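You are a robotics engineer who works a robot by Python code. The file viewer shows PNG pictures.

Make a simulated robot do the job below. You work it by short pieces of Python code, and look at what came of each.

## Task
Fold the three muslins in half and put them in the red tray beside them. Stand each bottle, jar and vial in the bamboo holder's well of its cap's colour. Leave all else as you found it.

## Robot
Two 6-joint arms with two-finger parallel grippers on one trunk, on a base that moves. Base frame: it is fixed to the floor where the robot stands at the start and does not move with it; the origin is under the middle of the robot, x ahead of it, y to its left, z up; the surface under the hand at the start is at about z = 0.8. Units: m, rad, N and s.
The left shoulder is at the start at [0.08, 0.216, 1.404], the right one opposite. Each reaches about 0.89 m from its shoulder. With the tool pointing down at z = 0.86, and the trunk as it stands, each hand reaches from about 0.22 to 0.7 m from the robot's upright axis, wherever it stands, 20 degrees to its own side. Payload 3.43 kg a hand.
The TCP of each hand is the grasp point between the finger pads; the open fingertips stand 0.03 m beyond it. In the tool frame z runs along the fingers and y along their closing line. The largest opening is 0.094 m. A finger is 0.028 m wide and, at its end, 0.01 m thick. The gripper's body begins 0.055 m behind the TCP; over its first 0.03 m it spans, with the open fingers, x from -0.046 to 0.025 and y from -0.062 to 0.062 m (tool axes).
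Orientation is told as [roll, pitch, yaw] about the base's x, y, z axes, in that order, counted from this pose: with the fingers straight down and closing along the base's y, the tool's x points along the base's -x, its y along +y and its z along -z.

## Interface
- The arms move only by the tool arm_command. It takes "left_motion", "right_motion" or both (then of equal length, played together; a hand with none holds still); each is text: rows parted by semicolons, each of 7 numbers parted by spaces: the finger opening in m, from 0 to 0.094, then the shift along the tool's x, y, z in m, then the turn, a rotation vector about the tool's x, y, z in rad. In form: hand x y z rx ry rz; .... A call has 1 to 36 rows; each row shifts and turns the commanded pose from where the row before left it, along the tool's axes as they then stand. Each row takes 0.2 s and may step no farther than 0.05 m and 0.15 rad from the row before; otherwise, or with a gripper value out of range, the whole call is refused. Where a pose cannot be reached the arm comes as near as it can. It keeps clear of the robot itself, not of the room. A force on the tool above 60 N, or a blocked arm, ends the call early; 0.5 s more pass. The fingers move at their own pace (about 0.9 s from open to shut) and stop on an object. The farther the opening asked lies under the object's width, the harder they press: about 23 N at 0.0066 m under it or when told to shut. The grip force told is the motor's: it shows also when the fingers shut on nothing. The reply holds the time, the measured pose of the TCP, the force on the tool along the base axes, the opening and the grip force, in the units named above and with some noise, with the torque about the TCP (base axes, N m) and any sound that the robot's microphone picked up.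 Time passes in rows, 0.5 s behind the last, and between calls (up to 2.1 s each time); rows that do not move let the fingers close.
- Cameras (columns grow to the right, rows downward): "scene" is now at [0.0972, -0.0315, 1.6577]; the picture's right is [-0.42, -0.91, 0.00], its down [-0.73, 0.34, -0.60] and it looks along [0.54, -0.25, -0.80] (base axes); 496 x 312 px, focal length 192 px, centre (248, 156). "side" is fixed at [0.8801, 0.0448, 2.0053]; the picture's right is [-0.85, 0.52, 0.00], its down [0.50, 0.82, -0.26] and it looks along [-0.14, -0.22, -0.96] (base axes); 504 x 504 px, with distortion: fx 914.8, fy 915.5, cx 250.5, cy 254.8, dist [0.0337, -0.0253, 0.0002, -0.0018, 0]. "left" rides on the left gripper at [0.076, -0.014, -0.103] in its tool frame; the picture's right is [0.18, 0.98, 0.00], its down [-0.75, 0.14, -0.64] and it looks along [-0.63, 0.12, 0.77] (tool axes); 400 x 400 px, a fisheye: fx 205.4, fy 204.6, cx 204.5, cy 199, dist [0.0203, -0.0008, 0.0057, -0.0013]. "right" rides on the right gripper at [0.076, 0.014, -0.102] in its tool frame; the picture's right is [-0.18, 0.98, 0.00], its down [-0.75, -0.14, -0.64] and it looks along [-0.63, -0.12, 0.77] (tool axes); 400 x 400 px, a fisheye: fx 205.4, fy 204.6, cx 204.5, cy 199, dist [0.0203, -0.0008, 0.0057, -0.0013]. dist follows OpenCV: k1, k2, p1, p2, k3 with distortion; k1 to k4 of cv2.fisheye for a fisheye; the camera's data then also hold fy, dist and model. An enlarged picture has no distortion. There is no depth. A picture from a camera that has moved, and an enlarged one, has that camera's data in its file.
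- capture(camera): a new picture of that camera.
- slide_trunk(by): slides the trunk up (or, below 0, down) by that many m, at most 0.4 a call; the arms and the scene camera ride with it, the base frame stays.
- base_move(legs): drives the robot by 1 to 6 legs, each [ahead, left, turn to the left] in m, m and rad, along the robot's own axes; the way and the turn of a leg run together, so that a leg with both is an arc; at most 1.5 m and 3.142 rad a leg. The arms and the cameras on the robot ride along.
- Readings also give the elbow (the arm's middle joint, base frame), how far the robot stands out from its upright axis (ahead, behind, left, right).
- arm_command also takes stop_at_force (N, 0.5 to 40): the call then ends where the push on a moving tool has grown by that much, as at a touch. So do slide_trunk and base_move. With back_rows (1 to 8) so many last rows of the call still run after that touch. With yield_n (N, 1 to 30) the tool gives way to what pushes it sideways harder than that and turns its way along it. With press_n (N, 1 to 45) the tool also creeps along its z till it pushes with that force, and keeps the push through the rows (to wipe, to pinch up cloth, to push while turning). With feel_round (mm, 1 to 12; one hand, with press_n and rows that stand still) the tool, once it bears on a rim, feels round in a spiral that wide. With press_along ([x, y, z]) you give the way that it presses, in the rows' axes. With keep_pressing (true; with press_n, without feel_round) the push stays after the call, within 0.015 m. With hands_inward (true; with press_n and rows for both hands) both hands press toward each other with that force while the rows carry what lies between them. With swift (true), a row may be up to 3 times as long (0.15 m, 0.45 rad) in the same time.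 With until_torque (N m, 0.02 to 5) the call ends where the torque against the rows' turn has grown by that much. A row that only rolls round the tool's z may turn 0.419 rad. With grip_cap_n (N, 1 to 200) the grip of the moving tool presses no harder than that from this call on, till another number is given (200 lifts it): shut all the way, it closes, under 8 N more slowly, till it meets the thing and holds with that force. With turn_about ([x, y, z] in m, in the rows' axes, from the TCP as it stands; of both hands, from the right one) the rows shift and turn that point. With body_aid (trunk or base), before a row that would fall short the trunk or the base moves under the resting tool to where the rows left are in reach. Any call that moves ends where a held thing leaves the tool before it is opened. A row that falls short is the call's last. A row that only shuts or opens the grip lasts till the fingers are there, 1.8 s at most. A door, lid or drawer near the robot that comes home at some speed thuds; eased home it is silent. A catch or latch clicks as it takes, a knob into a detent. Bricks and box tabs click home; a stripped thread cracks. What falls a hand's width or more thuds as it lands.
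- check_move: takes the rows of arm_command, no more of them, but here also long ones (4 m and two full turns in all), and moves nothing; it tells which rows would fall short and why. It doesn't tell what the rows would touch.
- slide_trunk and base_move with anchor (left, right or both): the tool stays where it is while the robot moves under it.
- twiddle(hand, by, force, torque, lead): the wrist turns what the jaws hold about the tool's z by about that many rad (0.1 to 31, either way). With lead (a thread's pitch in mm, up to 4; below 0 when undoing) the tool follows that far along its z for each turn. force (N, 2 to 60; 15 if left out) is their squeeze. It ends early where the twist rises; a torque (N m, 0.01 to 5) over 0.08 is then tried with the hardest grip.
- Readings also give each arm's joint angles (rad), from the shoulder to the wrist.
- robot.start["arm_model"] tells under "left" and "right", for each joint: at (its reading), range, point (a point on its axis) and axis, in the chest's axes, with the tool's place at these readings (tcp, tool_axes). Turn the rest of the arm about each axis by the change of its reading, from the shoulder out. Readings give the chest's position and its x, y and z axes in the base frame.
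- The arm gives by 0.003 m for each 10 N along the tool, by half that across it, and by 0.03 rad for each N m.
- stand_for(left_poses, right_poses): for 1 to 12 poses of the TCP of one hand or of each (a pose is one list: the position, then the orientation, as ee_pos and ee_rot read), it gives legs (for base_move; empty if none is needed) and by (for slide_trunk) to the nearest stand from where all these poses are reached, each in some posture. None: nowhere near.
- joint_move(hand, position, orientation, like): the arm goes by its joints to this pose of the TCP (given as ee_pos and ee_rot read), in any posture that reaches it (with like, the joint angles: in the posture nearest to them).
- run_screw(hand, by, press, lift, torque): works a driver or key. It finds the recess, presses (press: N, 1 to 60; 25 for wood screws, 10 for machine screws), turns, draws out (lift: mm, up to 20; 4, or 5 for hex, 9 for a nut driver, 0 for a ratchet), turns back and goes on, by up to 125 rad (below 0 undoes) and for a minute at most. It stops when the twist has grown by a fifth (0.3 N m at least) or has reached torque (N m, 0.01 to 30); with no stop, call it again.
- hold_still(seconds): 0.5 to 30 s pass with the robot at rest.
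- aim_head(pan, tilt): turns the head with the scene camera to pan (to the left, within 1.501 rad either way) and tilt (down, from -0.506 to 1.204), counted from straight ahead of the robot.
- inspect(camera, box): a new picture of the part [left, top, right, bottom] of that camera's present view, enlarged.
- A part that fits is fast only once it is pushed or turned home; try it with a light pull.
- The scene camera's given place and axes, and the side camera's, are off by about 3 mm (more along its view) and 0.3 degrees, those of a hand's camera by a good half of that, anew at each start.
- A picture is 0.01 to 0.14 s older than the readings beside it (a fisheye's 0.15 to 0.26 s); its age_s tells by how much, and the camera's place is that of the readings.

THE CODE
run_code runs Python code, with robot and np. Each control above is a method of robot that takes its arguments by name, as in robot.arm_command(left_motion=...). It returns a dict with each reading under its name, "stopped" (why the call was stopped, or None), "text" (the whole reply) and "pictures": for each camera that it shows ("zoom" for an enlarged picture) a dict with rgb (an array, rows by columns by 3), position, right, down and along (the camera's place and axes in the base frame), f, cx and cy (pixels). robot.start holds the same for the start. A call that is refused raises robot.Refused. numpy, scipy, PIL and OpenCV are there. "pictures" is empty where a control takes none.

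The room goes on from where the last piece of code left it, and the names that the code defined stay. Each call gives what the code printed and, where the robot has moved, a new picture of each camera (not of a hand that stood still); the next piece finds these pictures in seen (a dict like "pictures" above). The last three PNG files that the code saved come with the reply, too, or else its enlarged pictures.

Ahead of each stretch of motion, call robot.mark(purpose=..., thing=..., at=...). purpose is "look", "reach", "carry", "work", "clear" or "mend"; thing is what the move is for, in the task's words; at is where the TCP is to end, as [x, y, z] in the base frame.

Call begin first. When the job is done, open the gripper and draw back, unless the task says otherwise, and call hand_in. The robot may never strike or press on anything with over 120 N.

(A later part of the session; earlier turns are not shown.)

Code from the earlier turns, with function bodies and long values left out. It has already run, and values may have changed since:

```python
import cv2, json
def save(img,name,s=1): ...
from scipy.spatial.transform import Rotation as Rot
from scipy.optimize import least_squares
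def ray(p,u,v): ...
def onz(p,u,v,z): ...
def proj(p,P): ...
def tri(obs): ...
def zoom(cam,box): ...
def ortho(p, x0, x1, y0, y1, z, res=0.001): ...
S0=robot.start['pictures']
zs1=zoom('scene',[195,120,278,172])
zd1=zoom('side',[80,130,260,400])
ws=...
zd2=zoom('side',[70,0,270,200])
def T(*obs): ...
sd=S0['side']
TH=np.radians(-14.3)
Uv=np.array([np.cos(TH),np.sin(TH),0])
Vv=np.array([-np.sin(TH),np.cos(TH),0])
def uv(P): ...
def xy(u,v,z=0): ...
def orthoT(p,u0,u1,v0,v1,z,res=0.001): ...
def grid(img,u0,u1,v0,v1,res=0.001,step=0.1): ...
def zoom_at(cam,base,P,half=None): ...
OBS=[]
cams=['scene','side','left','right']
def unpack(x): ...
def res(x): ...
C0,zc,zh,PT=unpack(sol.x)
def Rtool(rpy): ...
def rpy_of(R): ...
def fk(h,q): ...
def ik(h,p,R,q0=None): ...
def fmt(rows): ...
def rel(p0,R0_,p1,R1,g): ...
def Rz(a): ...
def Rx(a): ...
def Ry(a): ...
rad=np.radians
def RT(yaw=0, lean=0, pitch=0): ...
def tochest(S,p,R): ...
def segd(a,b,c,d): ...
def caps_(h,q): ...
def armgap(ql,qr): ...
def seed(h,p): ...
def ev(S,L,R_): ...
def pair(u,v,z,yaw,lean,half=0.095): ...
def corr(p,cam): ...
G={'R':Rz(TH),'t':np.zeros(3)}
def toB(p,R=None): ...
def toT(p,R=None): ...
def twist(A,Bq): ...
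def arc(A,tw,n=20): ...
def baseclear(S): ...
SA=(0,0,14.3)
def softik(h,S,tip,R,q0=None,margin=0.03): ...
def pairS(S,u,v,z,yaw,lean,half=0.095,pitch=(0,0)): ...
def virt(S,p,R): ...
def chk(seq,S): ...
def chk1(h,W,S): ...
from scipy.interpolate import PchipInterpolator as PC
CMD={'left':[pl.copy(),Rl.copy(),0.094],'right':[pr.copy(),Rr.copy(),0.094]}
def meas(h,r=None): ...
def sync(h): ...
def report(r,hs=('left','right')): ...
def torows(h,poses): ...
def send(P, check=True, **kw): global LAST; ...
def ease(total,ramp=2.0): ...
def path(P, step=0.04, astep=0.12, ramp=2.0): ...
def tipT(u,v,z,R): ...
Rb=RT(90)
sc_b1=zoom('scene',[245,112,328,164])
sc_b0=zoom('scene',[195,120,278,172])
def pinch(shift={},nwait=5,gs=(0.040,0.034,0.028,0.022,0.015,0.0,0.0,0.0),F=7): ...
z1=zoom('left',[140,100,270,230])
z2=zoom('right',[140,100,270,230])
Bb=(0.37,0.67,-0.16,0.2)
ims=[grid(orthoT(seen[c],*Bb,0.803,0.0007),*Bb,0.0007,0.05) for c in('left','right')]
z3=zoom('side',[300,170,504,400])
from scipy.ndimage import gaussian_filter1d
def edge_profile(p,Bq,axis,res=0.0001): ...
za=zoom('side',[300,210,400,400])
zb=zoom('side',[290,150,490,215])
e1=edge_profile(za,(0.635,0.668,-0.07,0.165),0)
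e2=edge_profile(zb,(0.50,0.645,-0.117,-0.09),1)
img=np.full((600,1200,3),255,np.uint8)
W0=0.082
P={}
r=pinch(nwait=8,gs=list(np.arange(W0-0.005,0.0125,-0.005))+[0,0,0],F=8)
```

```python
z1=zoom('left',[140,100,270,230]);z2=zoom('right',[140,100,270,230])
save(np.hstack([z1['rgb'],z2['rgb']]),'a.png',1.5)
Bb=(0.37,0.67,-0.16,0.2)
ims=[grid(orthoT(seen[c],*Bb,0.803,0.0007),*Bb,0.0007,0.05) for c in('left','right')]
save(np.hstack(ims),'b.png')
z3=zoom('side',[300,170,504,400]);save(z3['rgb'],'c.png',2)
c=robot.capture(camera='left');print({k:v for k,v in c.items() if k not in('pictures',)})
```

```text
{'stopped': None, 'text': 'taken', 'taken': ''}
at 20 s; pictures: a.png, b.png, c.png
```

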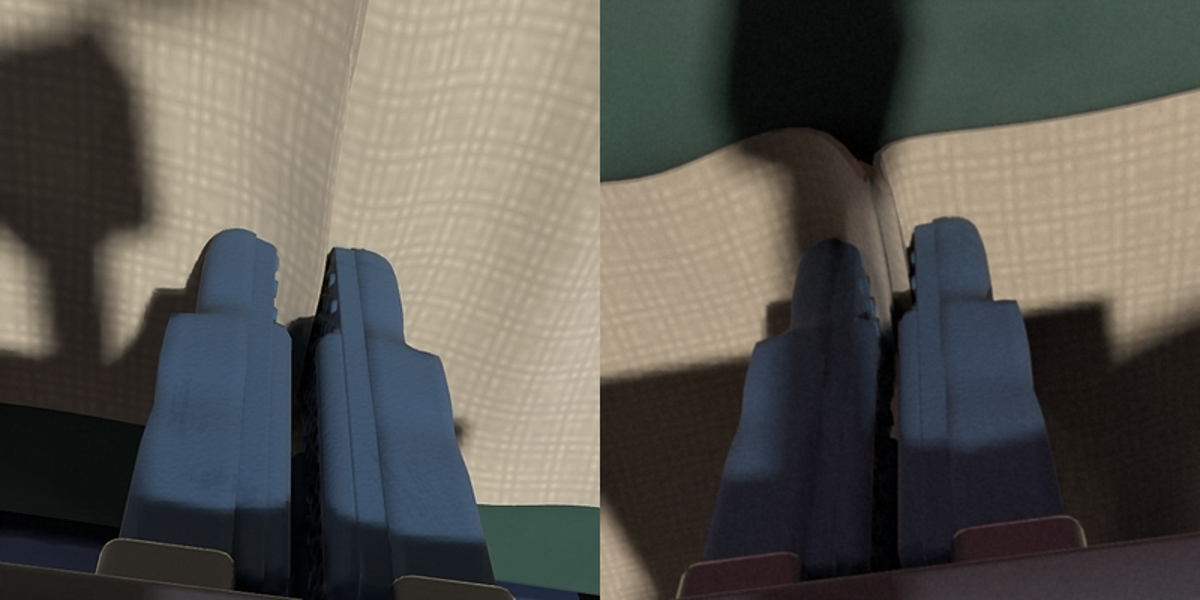

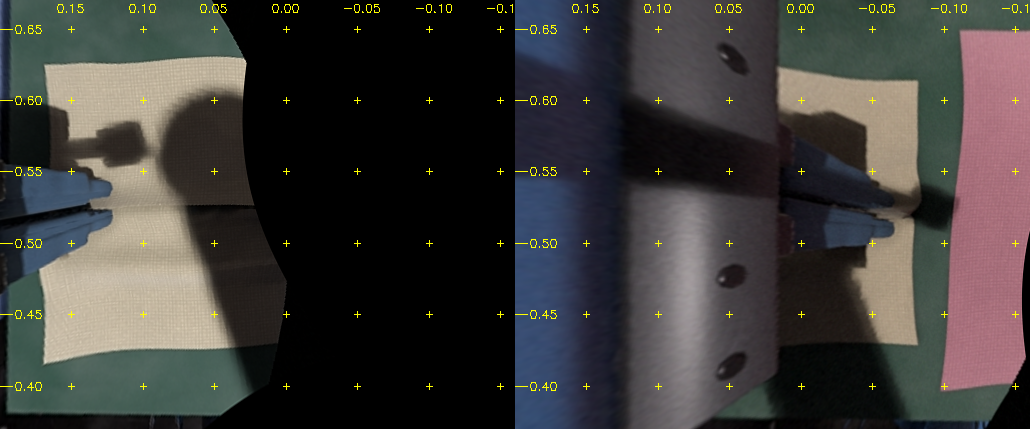

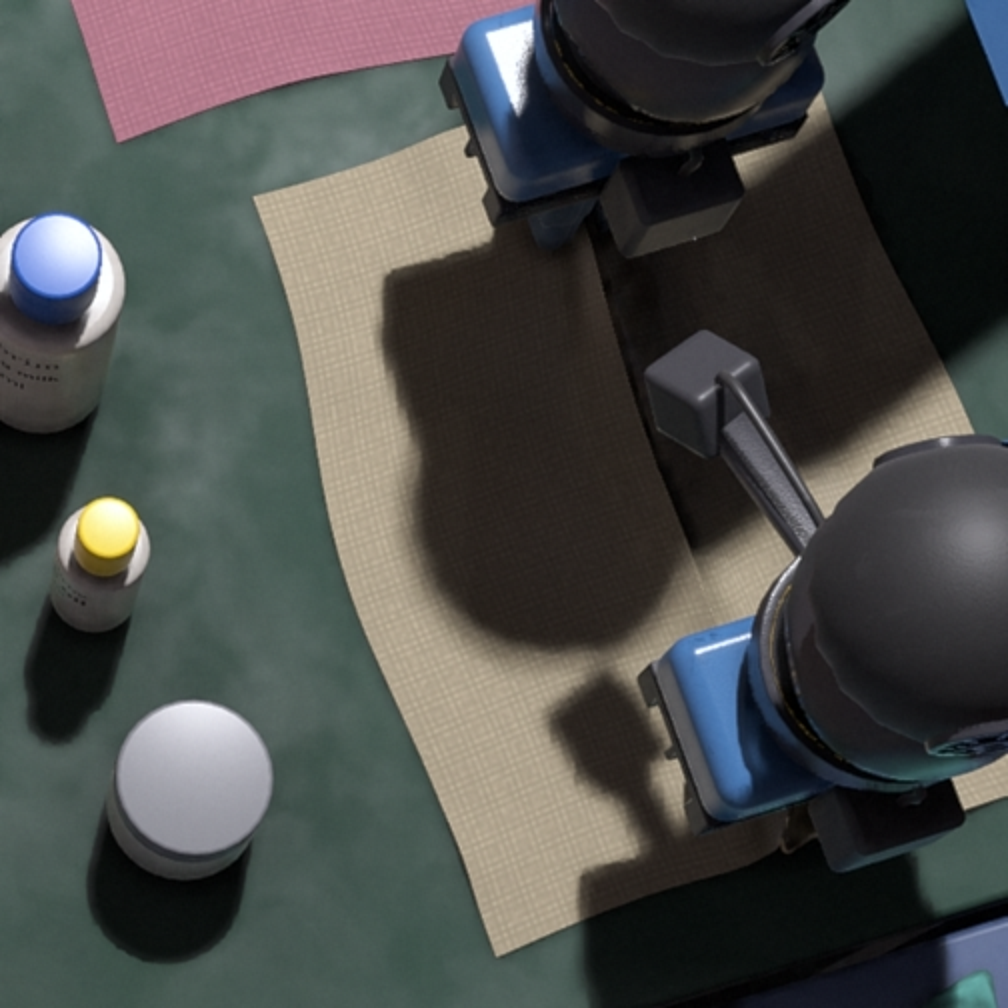

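```python
r=robot.hold_still(seconds=0.5);LAST=r;report(r)
```

```text
left tcpT [0.5259 0.1373 0.8314] err mm [ 0.9 -0.7 -5.6] deg 0.4 F [-0.1, -1.3, 8.1] gap 0.0082 grip 4.1
right tcpT [ 0.52   -0.0475  0.8314] err mm [-1.   0.5 -5.6] deg 0.1 F [-2.5, -0.3, 8.0] gap 0.0074 grip 2.3
t 20.8 stopped None chest z 1.4039 []
at 21 s; pictures: scene, side
```

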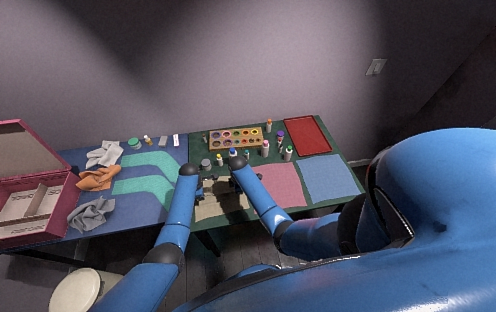

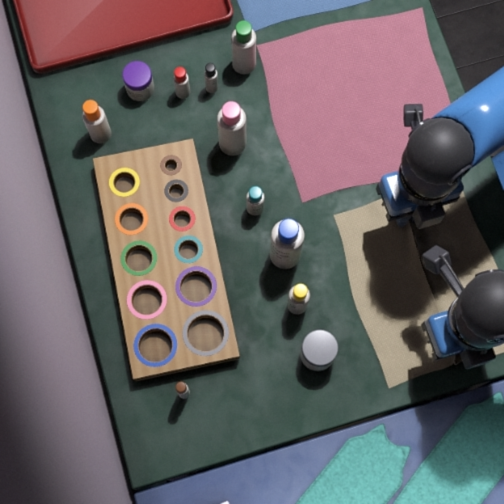

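```python
for h in('left','right'):
    CMD[h][0]=CMD[h][0].copy();CMD[h][0][2]=meas(h)[0][2]-0.0045
robot.mark(purpose='work',thing='beige muslin',at=list(toB([0.525,0.138,0.87])))
P={}
for h,c in(('left',(0.525,0.138)),('right',(0.521,-0.048))):
    P[h]=[(np.array([*c,z]),Rb,0.0) for z in (0.829,0.831,0.833,0.837,0.845,0.857,0.87)]
r=send(P)
z1=zoom('left',[100,60,310,270]);z2=zoom('right',[100,60,310,270])
save(np.hstack([z1['rgb'],z2['rgb']]),'a.png',1.5)
```

```text
left tcpT [0.5245 0.1381 0.8702] err mm [-0.5  0.1  0.2] deg 0.3 F [-1.0, 2.3, -0.4] gap 0.0023 grip 18.1
right tcpT [ 0.5209 -0.0482  0.8712] err mm [-0.1 -0.2  1.2] deg 0.1 F [-2.2, 1.5, -0.9] gap 0.0035 grip 21.3
t 22.7 stopped None chest z 1.4038 ["left joints allow a turn about the tool's z of: [4.712, -1.222]", "right joints allow a turn about the tool's z of: [4.189, -1.745]"]
at 23 s; pictures: scene, right, left, side, a.png
```

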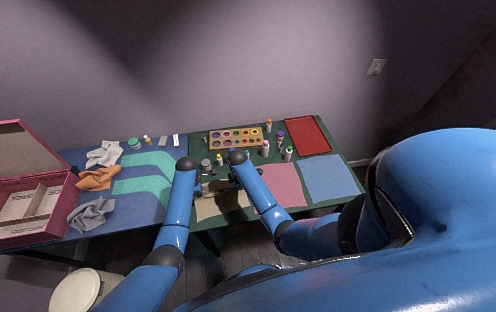

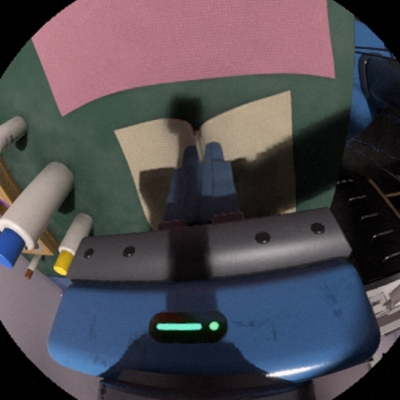

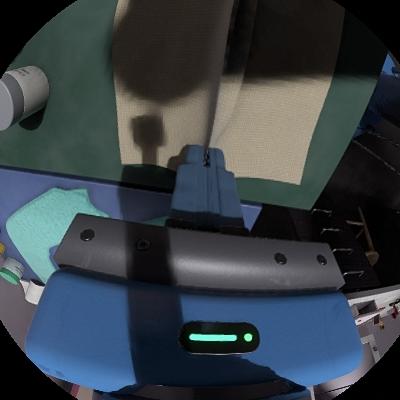

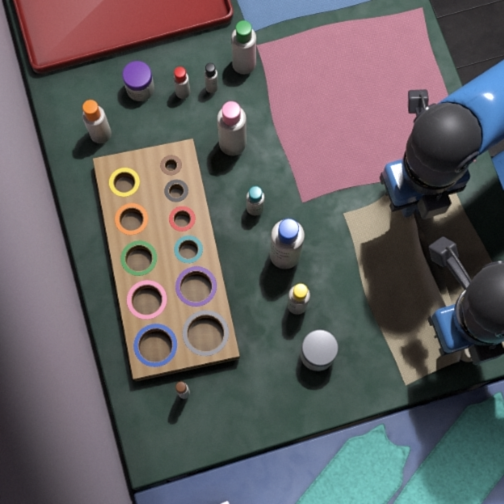

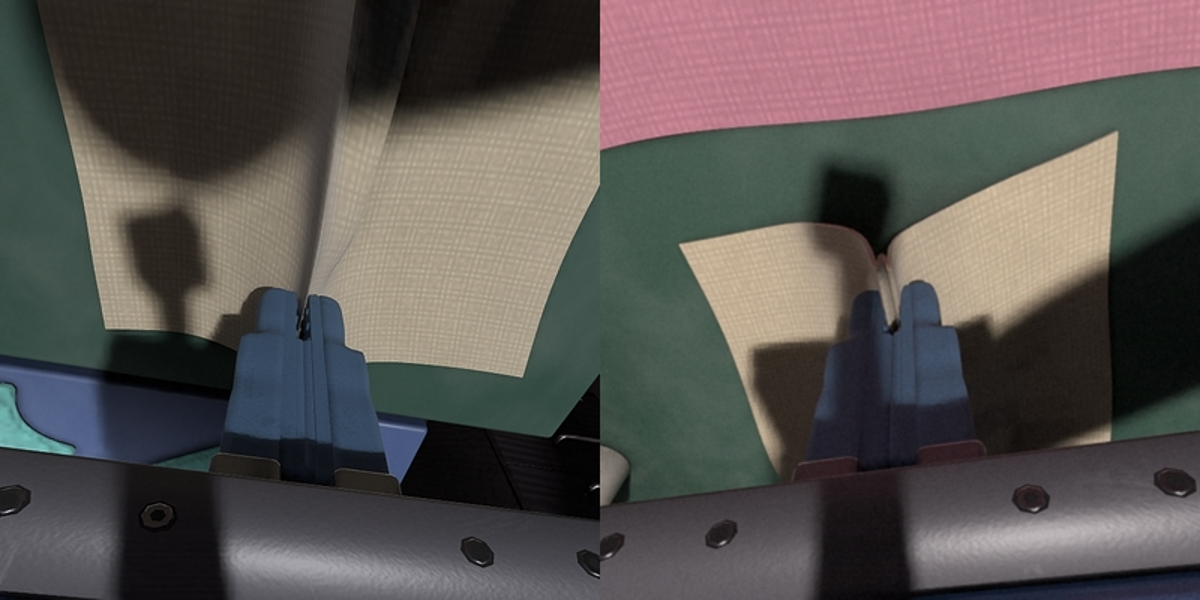

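```python
def stance():
    x,y,hd=LAST['robot x, y, heading'];c=toT(LAST['chest position'])
    ax=np.array(LAST['chest axes'][0]);a=G['R'].T@ax
    return (c[0],c[1],np.degrees(np.arctan2(a[1],a[0])),c[2])
def pairpath(W,half=0.093,g=0.0,step=0.035,astep=0.11,ramp=2.0,pitch=None):
    # W: waypoints (u,v,ztip,yaw,lean,pitchL,pitchR[,step]), the first is the present one
    S=stance();st_=[w[7] if len(w)>7 else step for w in W];W=np.array([w[:7] for w in W],float);dt=[]
    for a,b,s in zip(W[:-1],W[1:],st_[1:]):
        d=b-a;dt.append(max((np.linalg.norm(d[:3])+abs(rad(d[3]))*half*0.7)/s,np.linalg.norm(rad(d[3:]))/astep,0.1))
    t=np.concatenate([[0],np.cumsum(dt)]);sc=1
    while True:
        s=np.minimum(ease(t[-1]*sc,ramp)/sc,t[-1]);X=PC(t,W)(s);P={'left':[],'right':[]};q={h:LAST[h+'_joint angles'] for h in P};dev=0;gap=9
        for w in X:
            e=Rz(rad(w[3]))@[1,0,0]
            for h,sg,pi in(('left',1,w[5]),('right',-1,w[6])):
                R=RT(w[3],w[4],pi);tip=w[:3]+sg*half*e;a,b,q[h],d=softik(h,S,tip,R,q[h]);dev=max(dev,d)
                if d<0.05:b=R
                P[h].append((tip-b[:,2]*0.03,b,g))
            gap=min(gap,armgap(q['left'],q['right']))
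        rows=np.vstack([torows(h,P[h])[0] for h in P])
        if np.linalg.norm(rows[:,1:4],axis=1).max()<0.049 and np.linalg.norm(rows[:,4:],axis=1).max()<0.148: break
        sc*=1.08
    print('rows',len(X),'max dev %.1f'%dev,'gap %.3f'%gap);return P
print(stance())
HOLD=(0.44,0.038,0.945,90,20,0,0)
P=pairpath([(0.523,0.045,0.84,90,0,0,0),(0.515,0.045,0.905,90,7,0,0,0.025),HOLD])
robot.mark(purpose='carry',thing='beige muslin',at=list(toB(P['left'][-1][0])))
r=send(P)
z1=zoom('scene',[170,160,290,235]);save(z1['rgb'],'a.png',2)
```

```text
(np.float64(0.0002185030475536482), np.float64(-4.750177059613837e-05), np.float64(14.3), np.float64(1.4038))
rows 7 max dev 0.0 gap 0.034
left tcpT [0.4292 0.1317 0.9729] err mm [-0.6  0.7 -0.3] deg 0.1 F [-2.8, 0.4, 1.3] gap 0.0023 grip 18.6
right tcpT [ 0.4296 -0.0549  0.9744] err mm [-0.2  0.1  1.2] deg 0.2 F [-0.9, 0.3, 0.2] gap 0.0035 grip 20.5
t 24.5 stopped None chest z 1.4039 ["left joints allow a turn about the tool's z of: [4.712, -1.047]", "right joints allow a turn about the tool's z of: [4.014, -1.745]"]
at 25 s; pictures: scene, right, left, side, a.png
```

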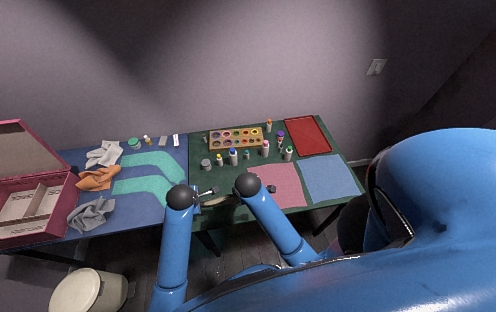

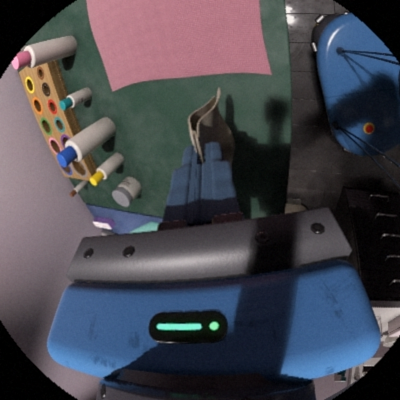

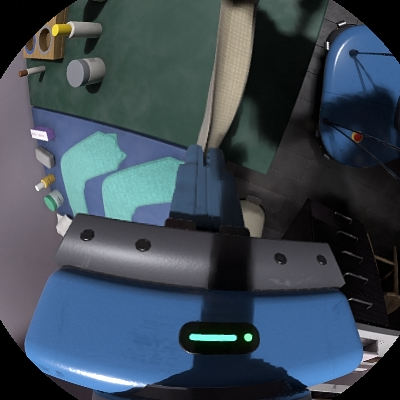

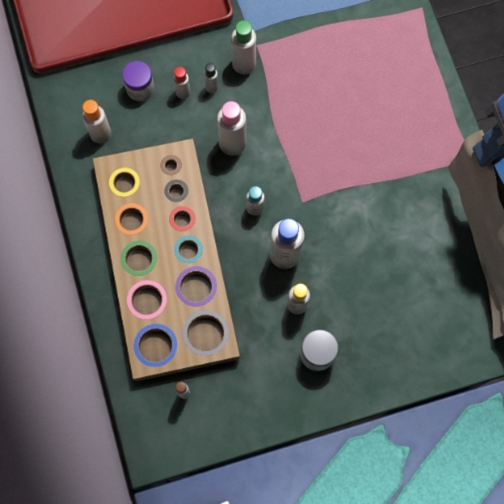

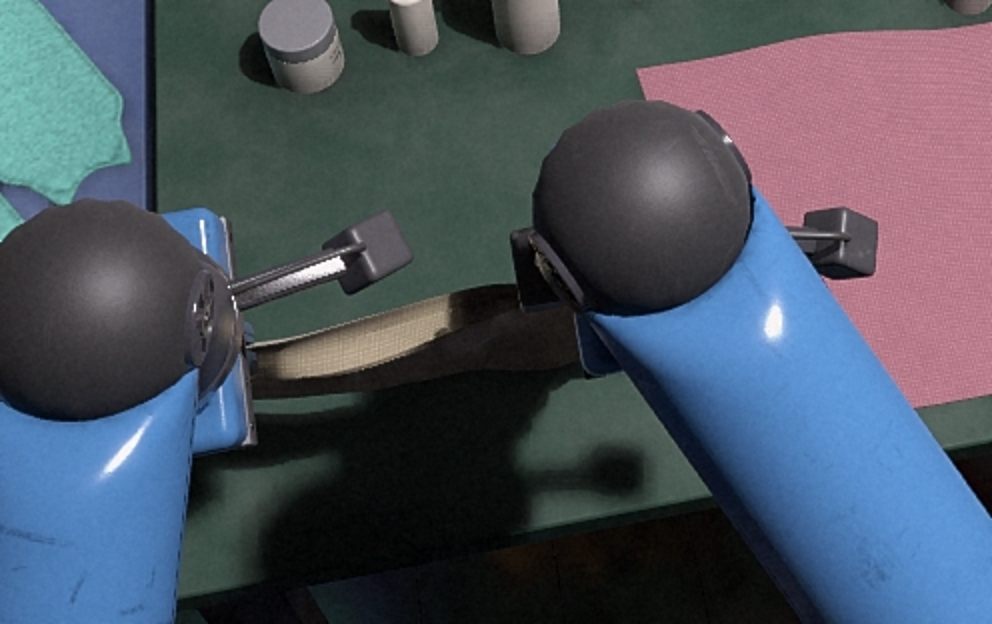

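```python
z1=zoom('right',[150,60,270,180]);z2=zoom('left',[140,0,310,170]);z3=zoom('side',[404,100,504,360])
save(np.hstack([z1['rgb'],z2['rgb']]),'a.png',1.5)
g=np.hstack([seen['right']['rgb'][:250,250:],seen['left']['rgb'][:250,250:]]);save(255*(g/255.)**0.55,'b.png',3.5)
save(z3['rgb'],'c.png',2)
for px in [(318,50),(345,143),(345,15),(370,152)]:
    print(px,[onz(seen['right'],*px,z).round(3) for z in (0.2,0.3)])
print(tri([(seen['right'],369,129),(seen['left'],357,137)]),tri([(seen['right'],340,50),(seen['left'],353,53)]))
```

```text
(318, 50) [array([ 0.209, -0.178,  0.2  ]), array([ 0.224, -0.183,  0.3  ])]
(345, 143) [array([0.171, 0.229, 0.2  ]), array([0.19 , 0.177, 0.3  ])]
(345, 15) [array([ 0.067, -0.289,  0.2  ]), array([ 0.098, -0.282,  0.3  ])]
(370, 152) [array([0.051, 0.292, 0.2  ]), array([0.084, 0.232, 0.3  ])]
(array([0.07402921, 0.1509506 , 0.25605416]), [np.float64(0.002833515177555798), np.float64(0.002833515177555679)]) (array([ 0.13805992, -0.1665484 ,  0.24644899]), [np.float64(0.0019497956182683586), np.float64(0.0019497956182684987)])
at 26 s; pictures: a.png, b.png, c.png
```

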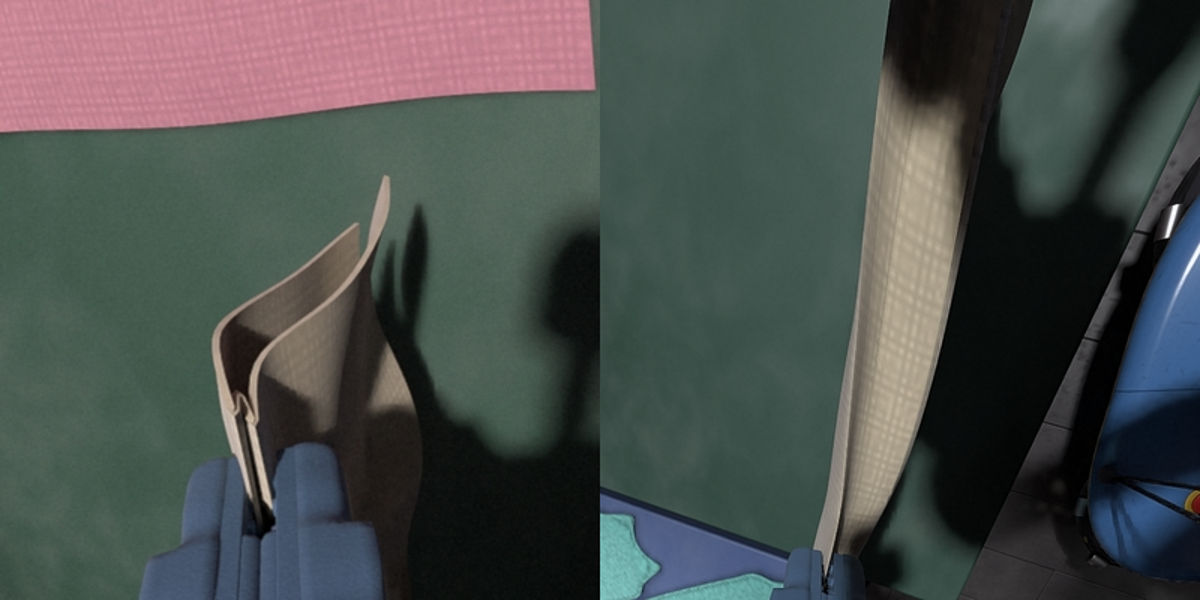

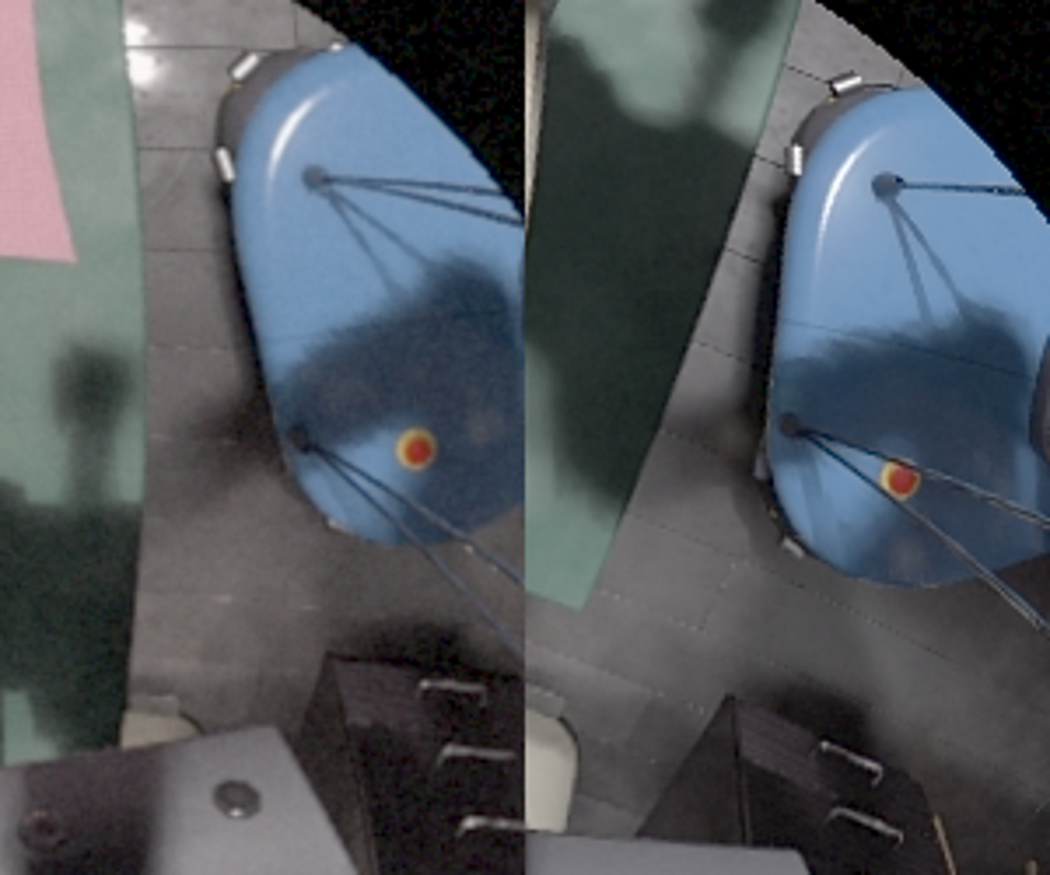

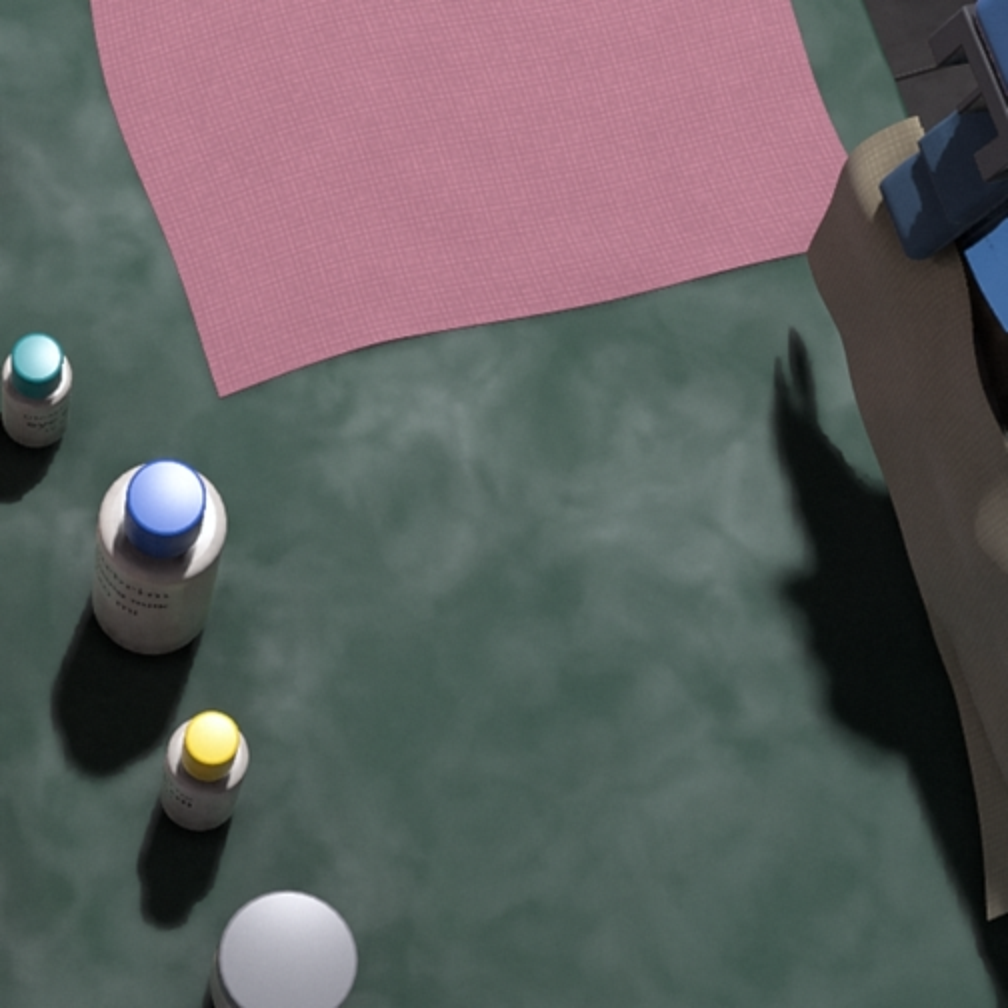

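```python
def pxR(a,b): return ray(seen['right'],250+a/3.5,b/3.5)
def pxL(a,b): return ray(seen['left'],250+(a-525)/3.5,b/3.5)
foot=tri([(seen['right'],250+300/3.5,438/3.5),(seen['left'],250+(790-525)/3.5,425/3.5)]);print(foot)
for ra,la in[((520,585),(1045,523)),((520,640),(1045,628))]:
    n1=np.cross(pxR(300,438),pxR(*ra));n2=np.cross(pxL(790,425),pxL(*la));d=np.cross(n1,n2);d/=d[2]
    print(d,[(foot[0]+d*(z-foot[0][2])).round(3) for z in(0.5,0.7,0.78)])
SB=(0.2,-0.208,-35);SM=(0.03,-0.195,-14);t1=twist(SA,SM);t2=twist(SM,SB)
print(min(baseclear(S) for S in arc(SA,t1)+arc(SM,t2)),t1,t2)
```

```text
(array([0.21619789, 0.11283704, 0.25874828]), [np.float64(0.0034081545111117276), np.float64(0.0034081545111117675)])
[-0.18580807 -0.13765361  1.        ] [array([0.171, 0.08 , 0.5  ]), array([0.134, 0.052, 0.7  ]), array([0.119, 0.041, 0.78 ])]
[-0.24741208  0.01778847  1.        ] [array([0.157, 0.117, 0.5  ]), array([0.107, 0.121, 0.7  ]), array([0.087, 0.122, 0.78 ])]
0.09510383694391304 [np.float64(0.029791301638593625), np.float64(-0.19707508074293684), np.float64(-0.4939281783143953)] [np.float64(0.16098399930901142), np.float64(0.058998032996270884), np.float64(-0.3665191429188092)]
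at 26 s; pictures: none, as the robot has not moved
```

```python
SB=(0.195,-0.21,-35)
robot.mark(purpose='carry',thing='beige muslin',at=list(toB([0.6,-0.45,0.973])))
r=robot.base_move(legs=[[float(x) for x in t1]]);LAST=r
print(r['text']);print(stance())
```

```text
time_s: 28.3
left_ee_pos: [0.3871, -0.3939, 0.9732]
left_ee_rot: [-0.347, 0.0, 0.84]
left_force: [-2.2, 3.7, 0.9]
left_wrist_torque: [-0.39, -0.13, -0.05]
left_finger_gap: 0.0023
left_grip_force: 18.5
left_joint angles: [-0.532, 0.047, 0.0, 2.033, -0.096, -1.745, 1.822]
left_elbow: [0.18, -0.095, 1.044]
right_ee_pos: [0.2624, -0.5325, 0.9739]
right_ee_rot: [-0.351, 0.0, 0.841]
right_force: [-1.1, 0.5, -0.6]
right_wrist_torque: [-0.11, -0.08, 0.07]
right_finger_gap: 0.0035
right_grip_force: 20.9
right_joint angles: [-0.283, -0.183, 0.0, 2.274, -0.18, -1.782, -1.107]
right_elbow: [-0.078, -0.426, 1.0411]
trunk travel left (down, up): [-0.735, 0.105]
robot x, y, heading: [-0.0208, -0.2082, -0.488]
stands out: [0.48, 0.4, 0.37, 0.37]
chest position: [-0.0201, -0.2048, 1.4038]
chest axes: [[0.8855, -0.4647, -0.0002], [0.4647, 0.8855, 0.0011], [-0.0003, -0.001, 1.0]]
head pan, tilt: [-0.438, 0.93]
(np.float64(0.031108181604339674), np.float64(-0.203419101947854), np.float64(-13.38996128288051), np.float64(1.4038))
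at 28 s; pictures: scene, right, left, side
```

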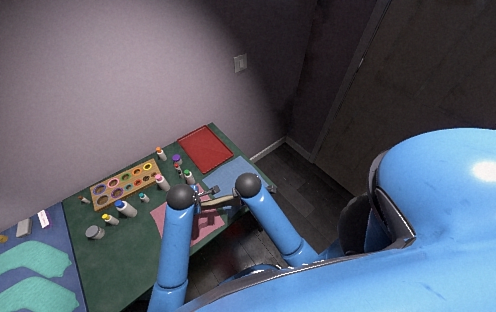

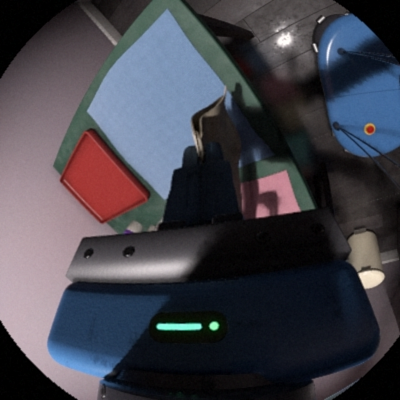

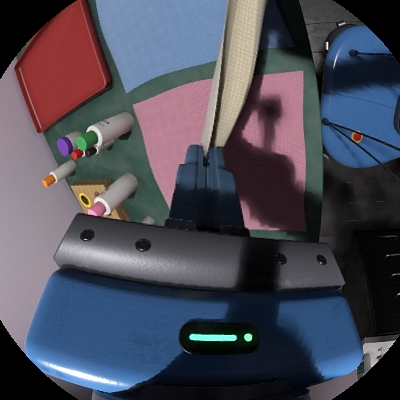

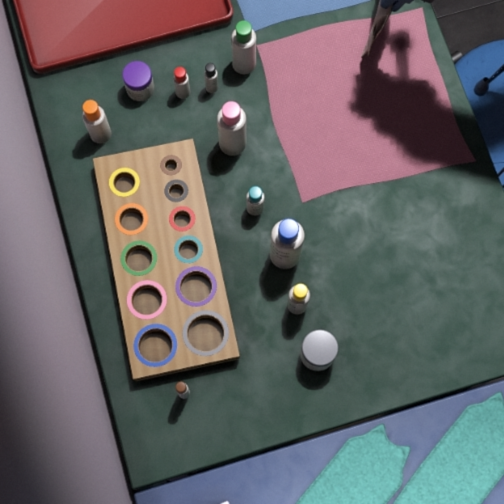

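```python
PTt={k:np.array([v@Uv,v@Vv,v[2]]) for k,v in PT.items()}
def orthoG(p,u0,u1,v0,v1,z,res=0.001):
    us=np.arange(u1,u0,-res);vs=np.arange(v1,v0,-res)
    U,V=np.meshgrid(us,vs,indexing='ij')
    P=np.stack([U.ravel(),V.ravel(),np.full(U.size,z)],1)
    if not p.get('inT'): P=P@G['R'].T+G['t']
    q=proj(p,P).astype(np.float32)
    return cv2.remap(np.ascontiguousarray(p['rgb']),q[:,0].reshape(U.shape),q[:,1].reshape(U.shape),cv2.INTER_CUBIC)
for nm,px in [('blue FR',(86,112)),('leg',(252,33))]:
    print(nm,toT(onz(seen['right'],*px,0.803 if nm!='leg' else 0)).round(3))
S=stance();t2=twist(np.array(S[:3]),SB);print(t2,min(baseclear(s) for s in arc(S[:3],t2)))
robot.mark(purpose='carry',thing='beige muslin',at=list(toB([0.57,-0.47,0.973])))
r=robot.base_move(legs=[[float(x) for x in t2]]);LAST=r
print(r['stopped'],r['text'][-420:]);print(stance())
for h in('left','right'): sync(h)
```

```text
blue FR [ 0.645 -0.626  0.803]
leg [ 0.394 -0.63   0.   ]
[np.float64(0.15309788520708165), np.float64(0.061531193389838715), np.float64(-0.3771663270971866)] 0.09961002321424632
None _grip_force: 20.8
right_joint angles: [-0.283, -0.182, 0.0, 2.274, -0.182, -1.782, -1.107]
right_elbow: [0.004, -0.437, 1.041]
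trunk travel left (down, up): [-0.735, 0.105]
robot x, y, heading: [0.1359, -0.2559, -0.853]
stands out: [0.48, 0.37, 0.37, 0.36]
chest position: [0.1394, -0.2519, 1.4038]
chest axes: [[0.6583, -0.7528, -0.0014], [0.7528, 0.6583, -0.0003], [0.0011, -0.0009, 1.0]]
head pan, tilt: [-0.44, 0.93]
(np.float64(0.19729984426297653), np.float64(-0.20966340036784006), np.float64(-34.531322046453845), np.float64(1.4038))
at 31 s; pictures: scene, right, left, side
```

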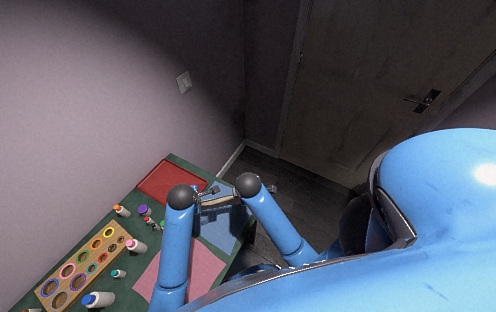

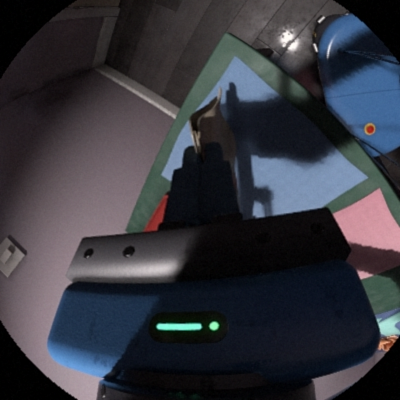

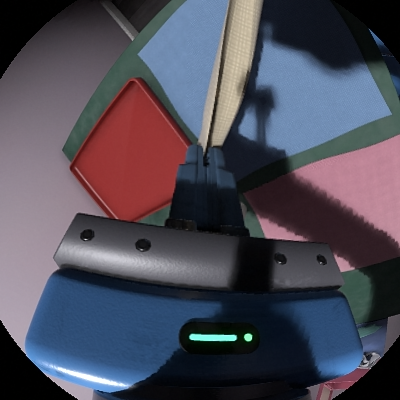

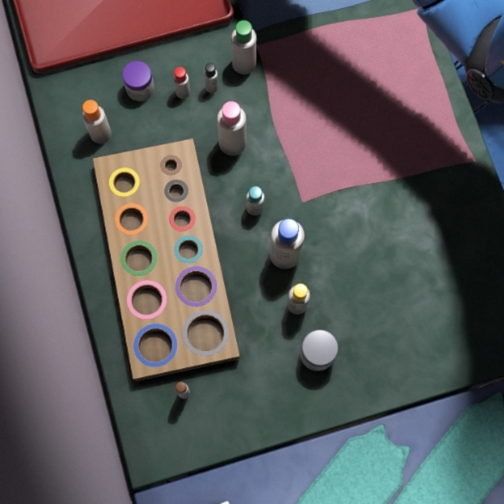

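```python
PTt['uNL']=np.array([0.389,-0.374,0.803]);PTt['uNR']=np.array([0.390,-0.621,0.803])
def mosaic(items,half=0.02,n=200,cols=6,name='a.png',gamma=0.7):
    tiles=[];info=[]
    for cam,k,P in items:
        z=zoom_at(cam,seen[cam],toB(P));res=2*half/n
        o=orthoG(z,P[0]-half+res/2,P[0]+half,P[1]-half+res/2,P[1]+half,P[2],res)[:n,:n].copy()
        o=(255*np.clip(o/max(np.percentile(o,99),60),0,1)**gamma).astype(np.uint8)
        cv2.putText(o,cam+' '+k,(2,12),0,0.45,(255,255,0),1);cv2.drawMarker(o,(n//2,n//2),(255,0,0),0,9,1)
        tiles.append(o);info.append((cam,k,np.array(P),z,half,n,G['R'].copy(),G['t'].copy()))
    while len(tiles)%cols: tiles.append(np.zeros((n,n,3),np.uint8))
    save(np.vstack([np.hstack(tiles[i:i+cols]) for i in range(0,len(tiles),cols)]),name);return info
def Pz(k,z): return np.array([PTt[k][0],PTt[k][1],z])
items=[('left',k,Pz(k,0.803)) for k in('uFR','uNL','pNR')]+[('right',k,Pz(k,0.803)) for k in('uFR','uNR','uNL','pNR')]+[('scene',k,Pz(k,0.803)) for k in('pFL','pFR','uNR')]+[('scene',k,Pz(k,0.827)) for k in('w_brown','w_black','w_red','w_teal','w_yellow','w_orange')]
MI=mosaic(items)
```

```text
at 33 s; pictures: a.png
```

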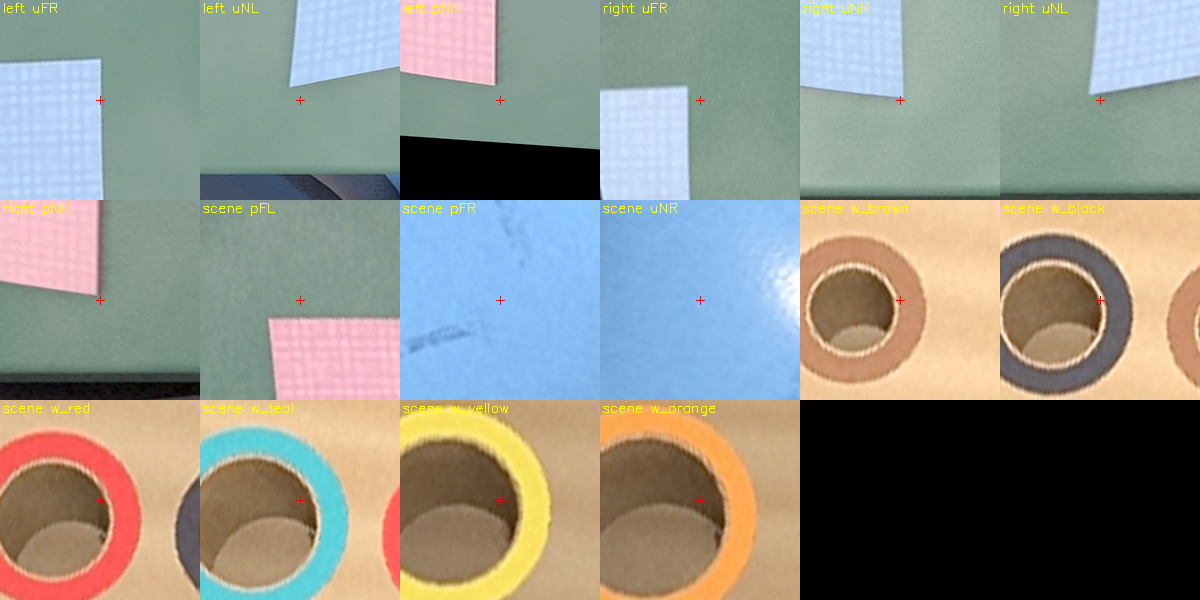

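```python
from scipy.ndimage import map_coordinates, gaussian_filter
G0={'R':Rz(TH),'t':np.zeros(3)}
def sample(p,Pb):
    q=proj(p,Pb);img=p['rgb'].astype(float)
    out=np.stack([map_coordinates(img[:,:,c],[q[:,1],q[:,0]],order=1,mode='constant',cval=np.nan) for c in range(3)],1);return out
def circfit(p,cB,r0,search=0.004,iters=4,arc_=None):
    # horizontal circle near cB (frame of the picture), strongest colour edge
    c=np.array(cB,float);r=r0;ang=np.linspace(0,2*np.pi,90,endpoint=False) if arc_ is None else arc_
    for it in range(iters):
        s=search if it<2 else min(search,0.0012);rr=r+np.linspace(-s,s,61)
        P=c+np.stack([np.cos(ang)[:,None]*rr,np.sin(ang)[:,None]*rr,np.zeros((len(ang),61))],-1)
        I=sample(p,P.reshape(-1,3)).reshape(len(ang),61,3)
        g=np.linalg.norm(gaussian_filter1d(I,max(0.0003/(s/30),1),axis=1,order=1,mode='nearest'),axis=2);ok=~np.isnan(g).any(1)
        k=np.nan_to_num(g).argmax(1);ok&=(k>1)&(k<59);pts=P[np.arange(len(ang)),k][ok][:,:2]
        f=lambda x:np.linalg.norm(pts-x[:2],axis=1)-x[2]
        x=least_squares(f,[c[0],c[1],r],loss='cauchy',f_scale=0.0002).x;c[:2]=x[:2];r=x[2]
    return c,r,np.mean(np.abs(f(x))<0.0004)*ok.mean()
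RO={'brown':.0147,'black':.016,'red':.0176,'teal':.019,'purple':.0275,'grey':.030,'blue':.028,'pink':.026,'green':.024,'orange':.022,'yellow':.0205}
OB=[]
def addob(cam,stn,k,p,Pb,s):
    M=np.array([p['right'],p['down'],p['along']]).T;U_,_,Vt=np.linalg.svd(M);d=np.linalg.solve(M,np.array(Pb)-p['position']);OB.append((cam,stn,k,np.array(p['position']),U_@Vt,d/np.linalg.norm(d),s))
for cam,k,d,s in OBS:
    if not k.startswith('w_'): addob(cam,0,k,S0[cam],S0[cam]['position']+d,s)
addob('scene',0,'c_green',sc_b1,sc_b1['position']+ray(sc_b1,538/2-.25,424/2-.25),0.0008);addob('side',0,'c_green',zd2,zd2['position']+ray(zd2,875/2-.25,139/2-.25),0.0006)
for k,(a,b) in ws.items():
    c0=onz(zd1,b[0]/2,b[1]/2,0.827);zz=zoom_at('side',sd,c0);c,r_,q=circfit(zz,c0,RO[k],0.002);addob('side',0,'w_'+k,zz,c,0.0002)
    c1,r1,q1=circfit(sc_b0,onz(zs1,a[0]/2,a[1]/2,0.827),RO[k],0.002);addob('scene',0,'w_'+k,sc_b0,c1,0.0004)
    c0=toB(Pz('w_'+k,0.827)+[-0.002,0.0095,0]);zz=zoom_at('scene',seen['scene'],c0);c2,r2,q2=circfit(zz,c0,RO[k],0.003)
    if q2>0.6: addob('scene',1,'w_'+k,zz,c2,0.0004)
    print(k,'%.4f %.2f | %.4f %.2f | %.4f %.2f'%(r_,q,r1,q1,r2,q2),((toT(c2)-Pz('w_'+k,0.827))*1000).round(1))
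def addpicks(MI,picks,stn,s=None):
    for i,(a,b) in picks.items():
        cam,k,P,z,half,n,GR,Gt=MI[i];res=2*half/n
        Pb=GR@np.array([P[0]+half-(b%n)*res,P[1]+half-(a%n)*res,P[2]])+Gt
        addob(cam,stn,k,z,Pb,s or (0.0005 if cam in('scene','side') else 0.0012))
addpicks(MI,{0:(101,59),1:(289,88),2:(496,86),3:(688,86),4:(904,98),5:(1088,95),6:(99,295),7:(268,318)},1)
def bundle(extra=None):
    pn=sorted({o[2] for o in OB});ci={c:i for i,c in enumerate(cams)};pi={k:i for i,k in enumerate(pn)}
    c_=np.array([ci[o[0]] for o in OB]);s_=np.array([o[1] for o in OB]);k_=np.array([pi[o[2]] for o in OB]);pos=np.array([o[3] for o in OB]);M=np.array([o[4] for o in OB]);d=np.array([o[5] for o in OB]);sg=np.array([o[6] for o in OB])
    piv=toB([0.6,-0.3,0]) if False else np.array([0.5,-0.45,0])
    def Gs(x):
        R1=Rz(x[26]);return R1@G0['R'],piv-R1@piv+np.array([x[24],x[25],0])
    def f(x):
        Cx=x[:24].reshape(4,6);Pt=x[29:].reshape(-1,3);R1,t1=Gs(x)
        Pb=np.where(s_[:,None]==0,Pt[k_]@G0['R'].T,Pt[k_]@R1.T+t1)
        w=np.einsum('nji,nj->ni',M,Pb-pos)-Cx[c_,:3];w/=np.linalg.norm(w,axis=1)[:,None]
        dd=Rot.from_rotvec(Cx[c_,3:]).apply(d);r=[(np.cross(dd,w)/sg[:,None]).ravel()]
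        sc=np.array([1,1,.55,.55])[:,None]*np.array([.003,.003,.005,.004,.004,.004]);r.append((Cx/sc).ravel())
        r.append([(Pt[pi[k],2]-x[28])/0.0001 if k.startswith('w_') else (Pt[pi[k],2]-x[27])/0.0003 for k in pn if k[:2]=='w_' or k[1] in 'NF'])
        r.append([(x[27]-0.8025)/0.0007])
        return np.concatenate(r)
    x0=np.concatenate([np.zeros(27),[0.803,0.827]]+[PTt.get(k,[0.66,-0.335,0.9]) for k in pn])
    s=least_squares(f,x0,loss='soft_l1',f_scale=2);x=s.x
    print('cost %.1f n %d'%(s.cost,len(s.fun)),'zc %.4f zh %.4f'%(x[27],x[28]),'drift',(x[24:26]*1000).round(1),np.degrees(x[26]).round(2))
    CC={c:x[6*i:6*i+6] for c,i in ci.items()}
    for c in CC: print(c,(CC[c][:3]*1000).round(1),np.degrees(CC[c][3:]).round(2))
    return CC,Gs(x),{k:x[29+3*i:32+3*i] for k,i in pi.items()}
CC,G1,PN=bundle()
for k in PN: print(k,PN[k].round(4))
```

```text
blue 0.0283 1.00 | 0.0282 0.99 | 0.0249 0.43 [-4.1  9.3  0. ]
pink 0.0261 1.00 | 0.0263 0.94 | 0.0232 0.48 [-2.4 10.1  0. ]
green 0.0243 1.00 | 0.0242 0.96 | 0.0242 1.00 [-4.5 10.8  0. ]
orange 0.0221 0.99 | 0.0223 0.90 | 0.0221 0.99 [-3.2 10.9  0. ]
yellow 0.0206 1.00 | 0.0209 0.87 | 0.0207 0.99 [-2.1 10.8  0. ]
grey 0.0300 1.00 | 0.0301 0.86 | 0.0298 0.44 [-1.1  7.7  0. ]
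purple 0.0273 1.00 | 0.0273 0.97 | 0.0271 1.00 [-5.5  9.5  0. ]
teal 0.0194 1.00 | 0.0191 0.97 | 0.0192 1.00 [-4.5  9.6  0. ]
red 0.0179 1.00 | 0.0178 0.98 | 0.0177 1.00 [-3.9  9.7  0. ]
black 0.0164 1.00 | 0.0162 1.00 | 0.0162 1.00 [-2.8  9.7  0. ]
brown 0.0149 1.00 | 0.0149 0.88 | 0.0148 1.00 [-2.   9.7  0. ]
cost 10.8 n 303 zc 0.8026 zh 0.8270 drift [2.1 3.3] 0.69
scene [ 0.1 -1.3  0.6] [-0.11  0.11  0.47]
side [ 0.5 -2.   0.1] [ 0.18  0.16 -0.03]
left [ 1.8 -0.2  3.5] [-0.05  0.11 -0.02]
right [-0.   1.6  2.4] [-0.15 -0.03 -0.07]
bFL [0.6459 0.1729 0.8027]
bFR [ 0.6462 -0.076   0.8026]
bNL [0.3936 0.176  0.8026]
bNR [ 0.394  -0.0738  0.8028]
c_black [ 0.7191 -0.3106  0.8642]
c_blue [ 0.6946 -0.0437  0.9206]
c_brown [0.8775 0.0965 0.8645]
c_green [ 0.6638 -0.3332  0.9036]
c_grey [0.6953 0.0987 0.8488]
c_orange [ 0.8893 -0.2883  0.892 ]
c_pink [ 0.7154 -0.2203  0.9142]
c_purple [ 0.8172 -0.339   0.847 ]
c_red [ 0.7604 -0.3161  0.8636]
c_teal [ 0.7133 -0.1199  0.8638]
c_yellow [0.7002 0.0276 0.8836]
pFL [ 0.6487 -0.1066  0.8027]
pFR [ 0.6384 -0.3558  0.8027]
pNL [ 0.3969 -0.0932  0.8027]
pNR [ 0.3873 -0.3425  0.8026]
uFL [ 0.6425 -0.377   0.8026]
uFR [ 0.6406 -0.6262  0.8026]
uNL [ 0.3909 -0.372   0.8027]
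uNR [ 0.3888 -0.6218  0.8026]
w_black [ 0.8116 -0.1663  0.827 ]
w_blue [0.8958 0.0298 0.827 ]
w_brown [ 0.8083 -0.2041  0.827 ]
w_green [ 0.8854 -0.0895  0.827 ]
w_grey [0.829  0.0334 0.827 ]
w_orange [ 0.8806 -0.1454  0.827 ]
w_pink [ 0.8904 -0.032   0.827 ]
w_purple [ 0.8235 -0.03    0.827 ]
w_red [ 0.8152 -0.1255  0.827 ]
w_teal [ 0.819  -0.0817  0.827 ]
w_yellow [ 0.8759 -0.1991  0.827 ]
at 33 s; pictures: 155_zoom.png, 156_zoom.png, 157_zoom.png
```

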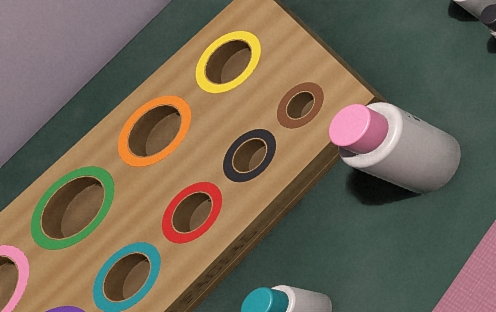

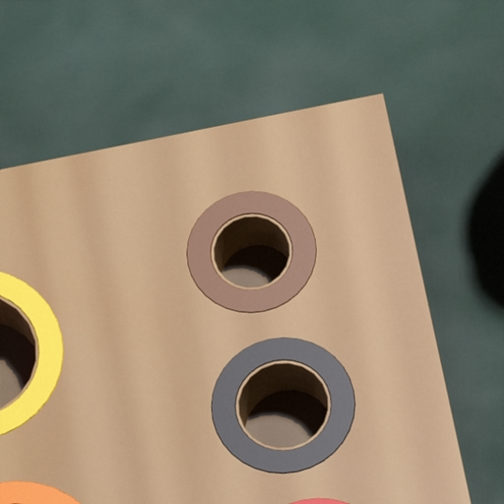

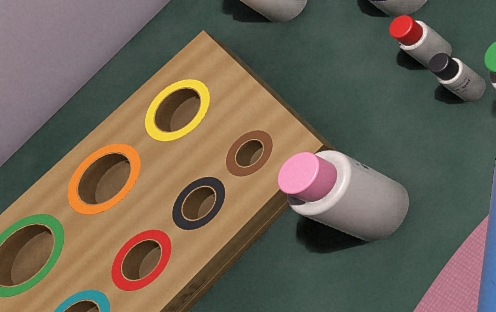

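```python
G['R'],G['t']=G1;PTt.update(PN)
def fix(p,cam,stn=1):
    M=np.array([p['right'],p['down'],p['along']]).T;U_,_,Vt=np.linalg.svd(M);M=U_@Vt
    pos=p['position']+M@CC[cam][:3];M=M@Rot.from_rotvec(CC[cam][3:]).as_matrix()
    Gx=G0 if (cam=='side' or stn==0) else G
    q=dict(p);q['position']=Gx['R'].T@(pos-Gx['t']);M=Gx['R'].T@M;q['right'],q['down'],q['along']=M.T;q['inT']=True;return q
def top(cam,Bq,z,res=0.0007,zoomed=True,step=0.05):
    base=fix(seen[cam],cam);p=base
    if zoomed:
        c=np.array([[u,v,z] for u in Bq[:2] for v in Bq[2:]]);q=proj(base,c);H,W=base['rgb'].shape[:2]
        p=fix(zoom(cam,[int(max(q[:,0].min(),0)),int(max(q[:,1].min(),0)),int(min(q[:,0].max(),W)),int(min(q[:,1].max(),H))]),cam)
    return grid(orthoG(p,*Bq,z,res),*Bq,res,step)
Bt=(0.63,0.98,-0.63,-0.37)
save(np.hstack([top('left',Bt,0.822,zoomed=False),top('scene',Bt,0.822),top('side',Bt,0.822)]),'a.png')
def pairnow():
    (a,Ra),(b,Rb_)=[toT(CMD[h][0],CMD[h][1]) for h in('left','right')];a=a+Ra[:,2]*.03;b=b+Rb_[:,2]*.03
    return (a+b)/2,np.degrees(np.arctan2(*(a-b)[[1,0]])),np.linalg.norm(a-b)/2
c,yw,hf=pairnow();print(c,yw,hf,stance())
P=pairpath([(*c,yw,20,0,0),(0.64,-0.55,0.945,14,20,2,0),(0.807,-0.575,0.935,0,20,6,0)],half=hf)
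robot.mark(purpose='carry',thing='beige muslin',at=list(toB(P['left'][-1][0])))
r=send(P)
```

```text
[ 0.51121976 -0.51785708  0.94490356] 40.517833726756706 0.09315211607814859 (np.float64(0.19735150615596236), np.float64(-0.2085590649811461), np.float64(-35.224477455312375), np.float64(1.4038))
rows 12 max dev 2.0 gap 0.015
left tcpT [ 0.8956 -0.5639  0.9636] err mm [-0.5  0.4  0.9] deg 0.3 F [-0.1, 1.6, -0.2] gap 0.0023 grip 18.5
right tcpT [ 0.7126 -0.5637  0.9639] err mm [-1.3  1.   0.7] deg 0.3 F [-0.3, 0.8, -0.3] gap 0.0035 grip 21.8
t 35.5 stopped None chest z 1.4038 ["left joints allow a turn about the tool's z of: [3.665, -2.269]", "right joints allow a turn about the tool's z of: [3.142, -2.793]"]
at 36 s; pictures: scene, right, left, side, a.png
```

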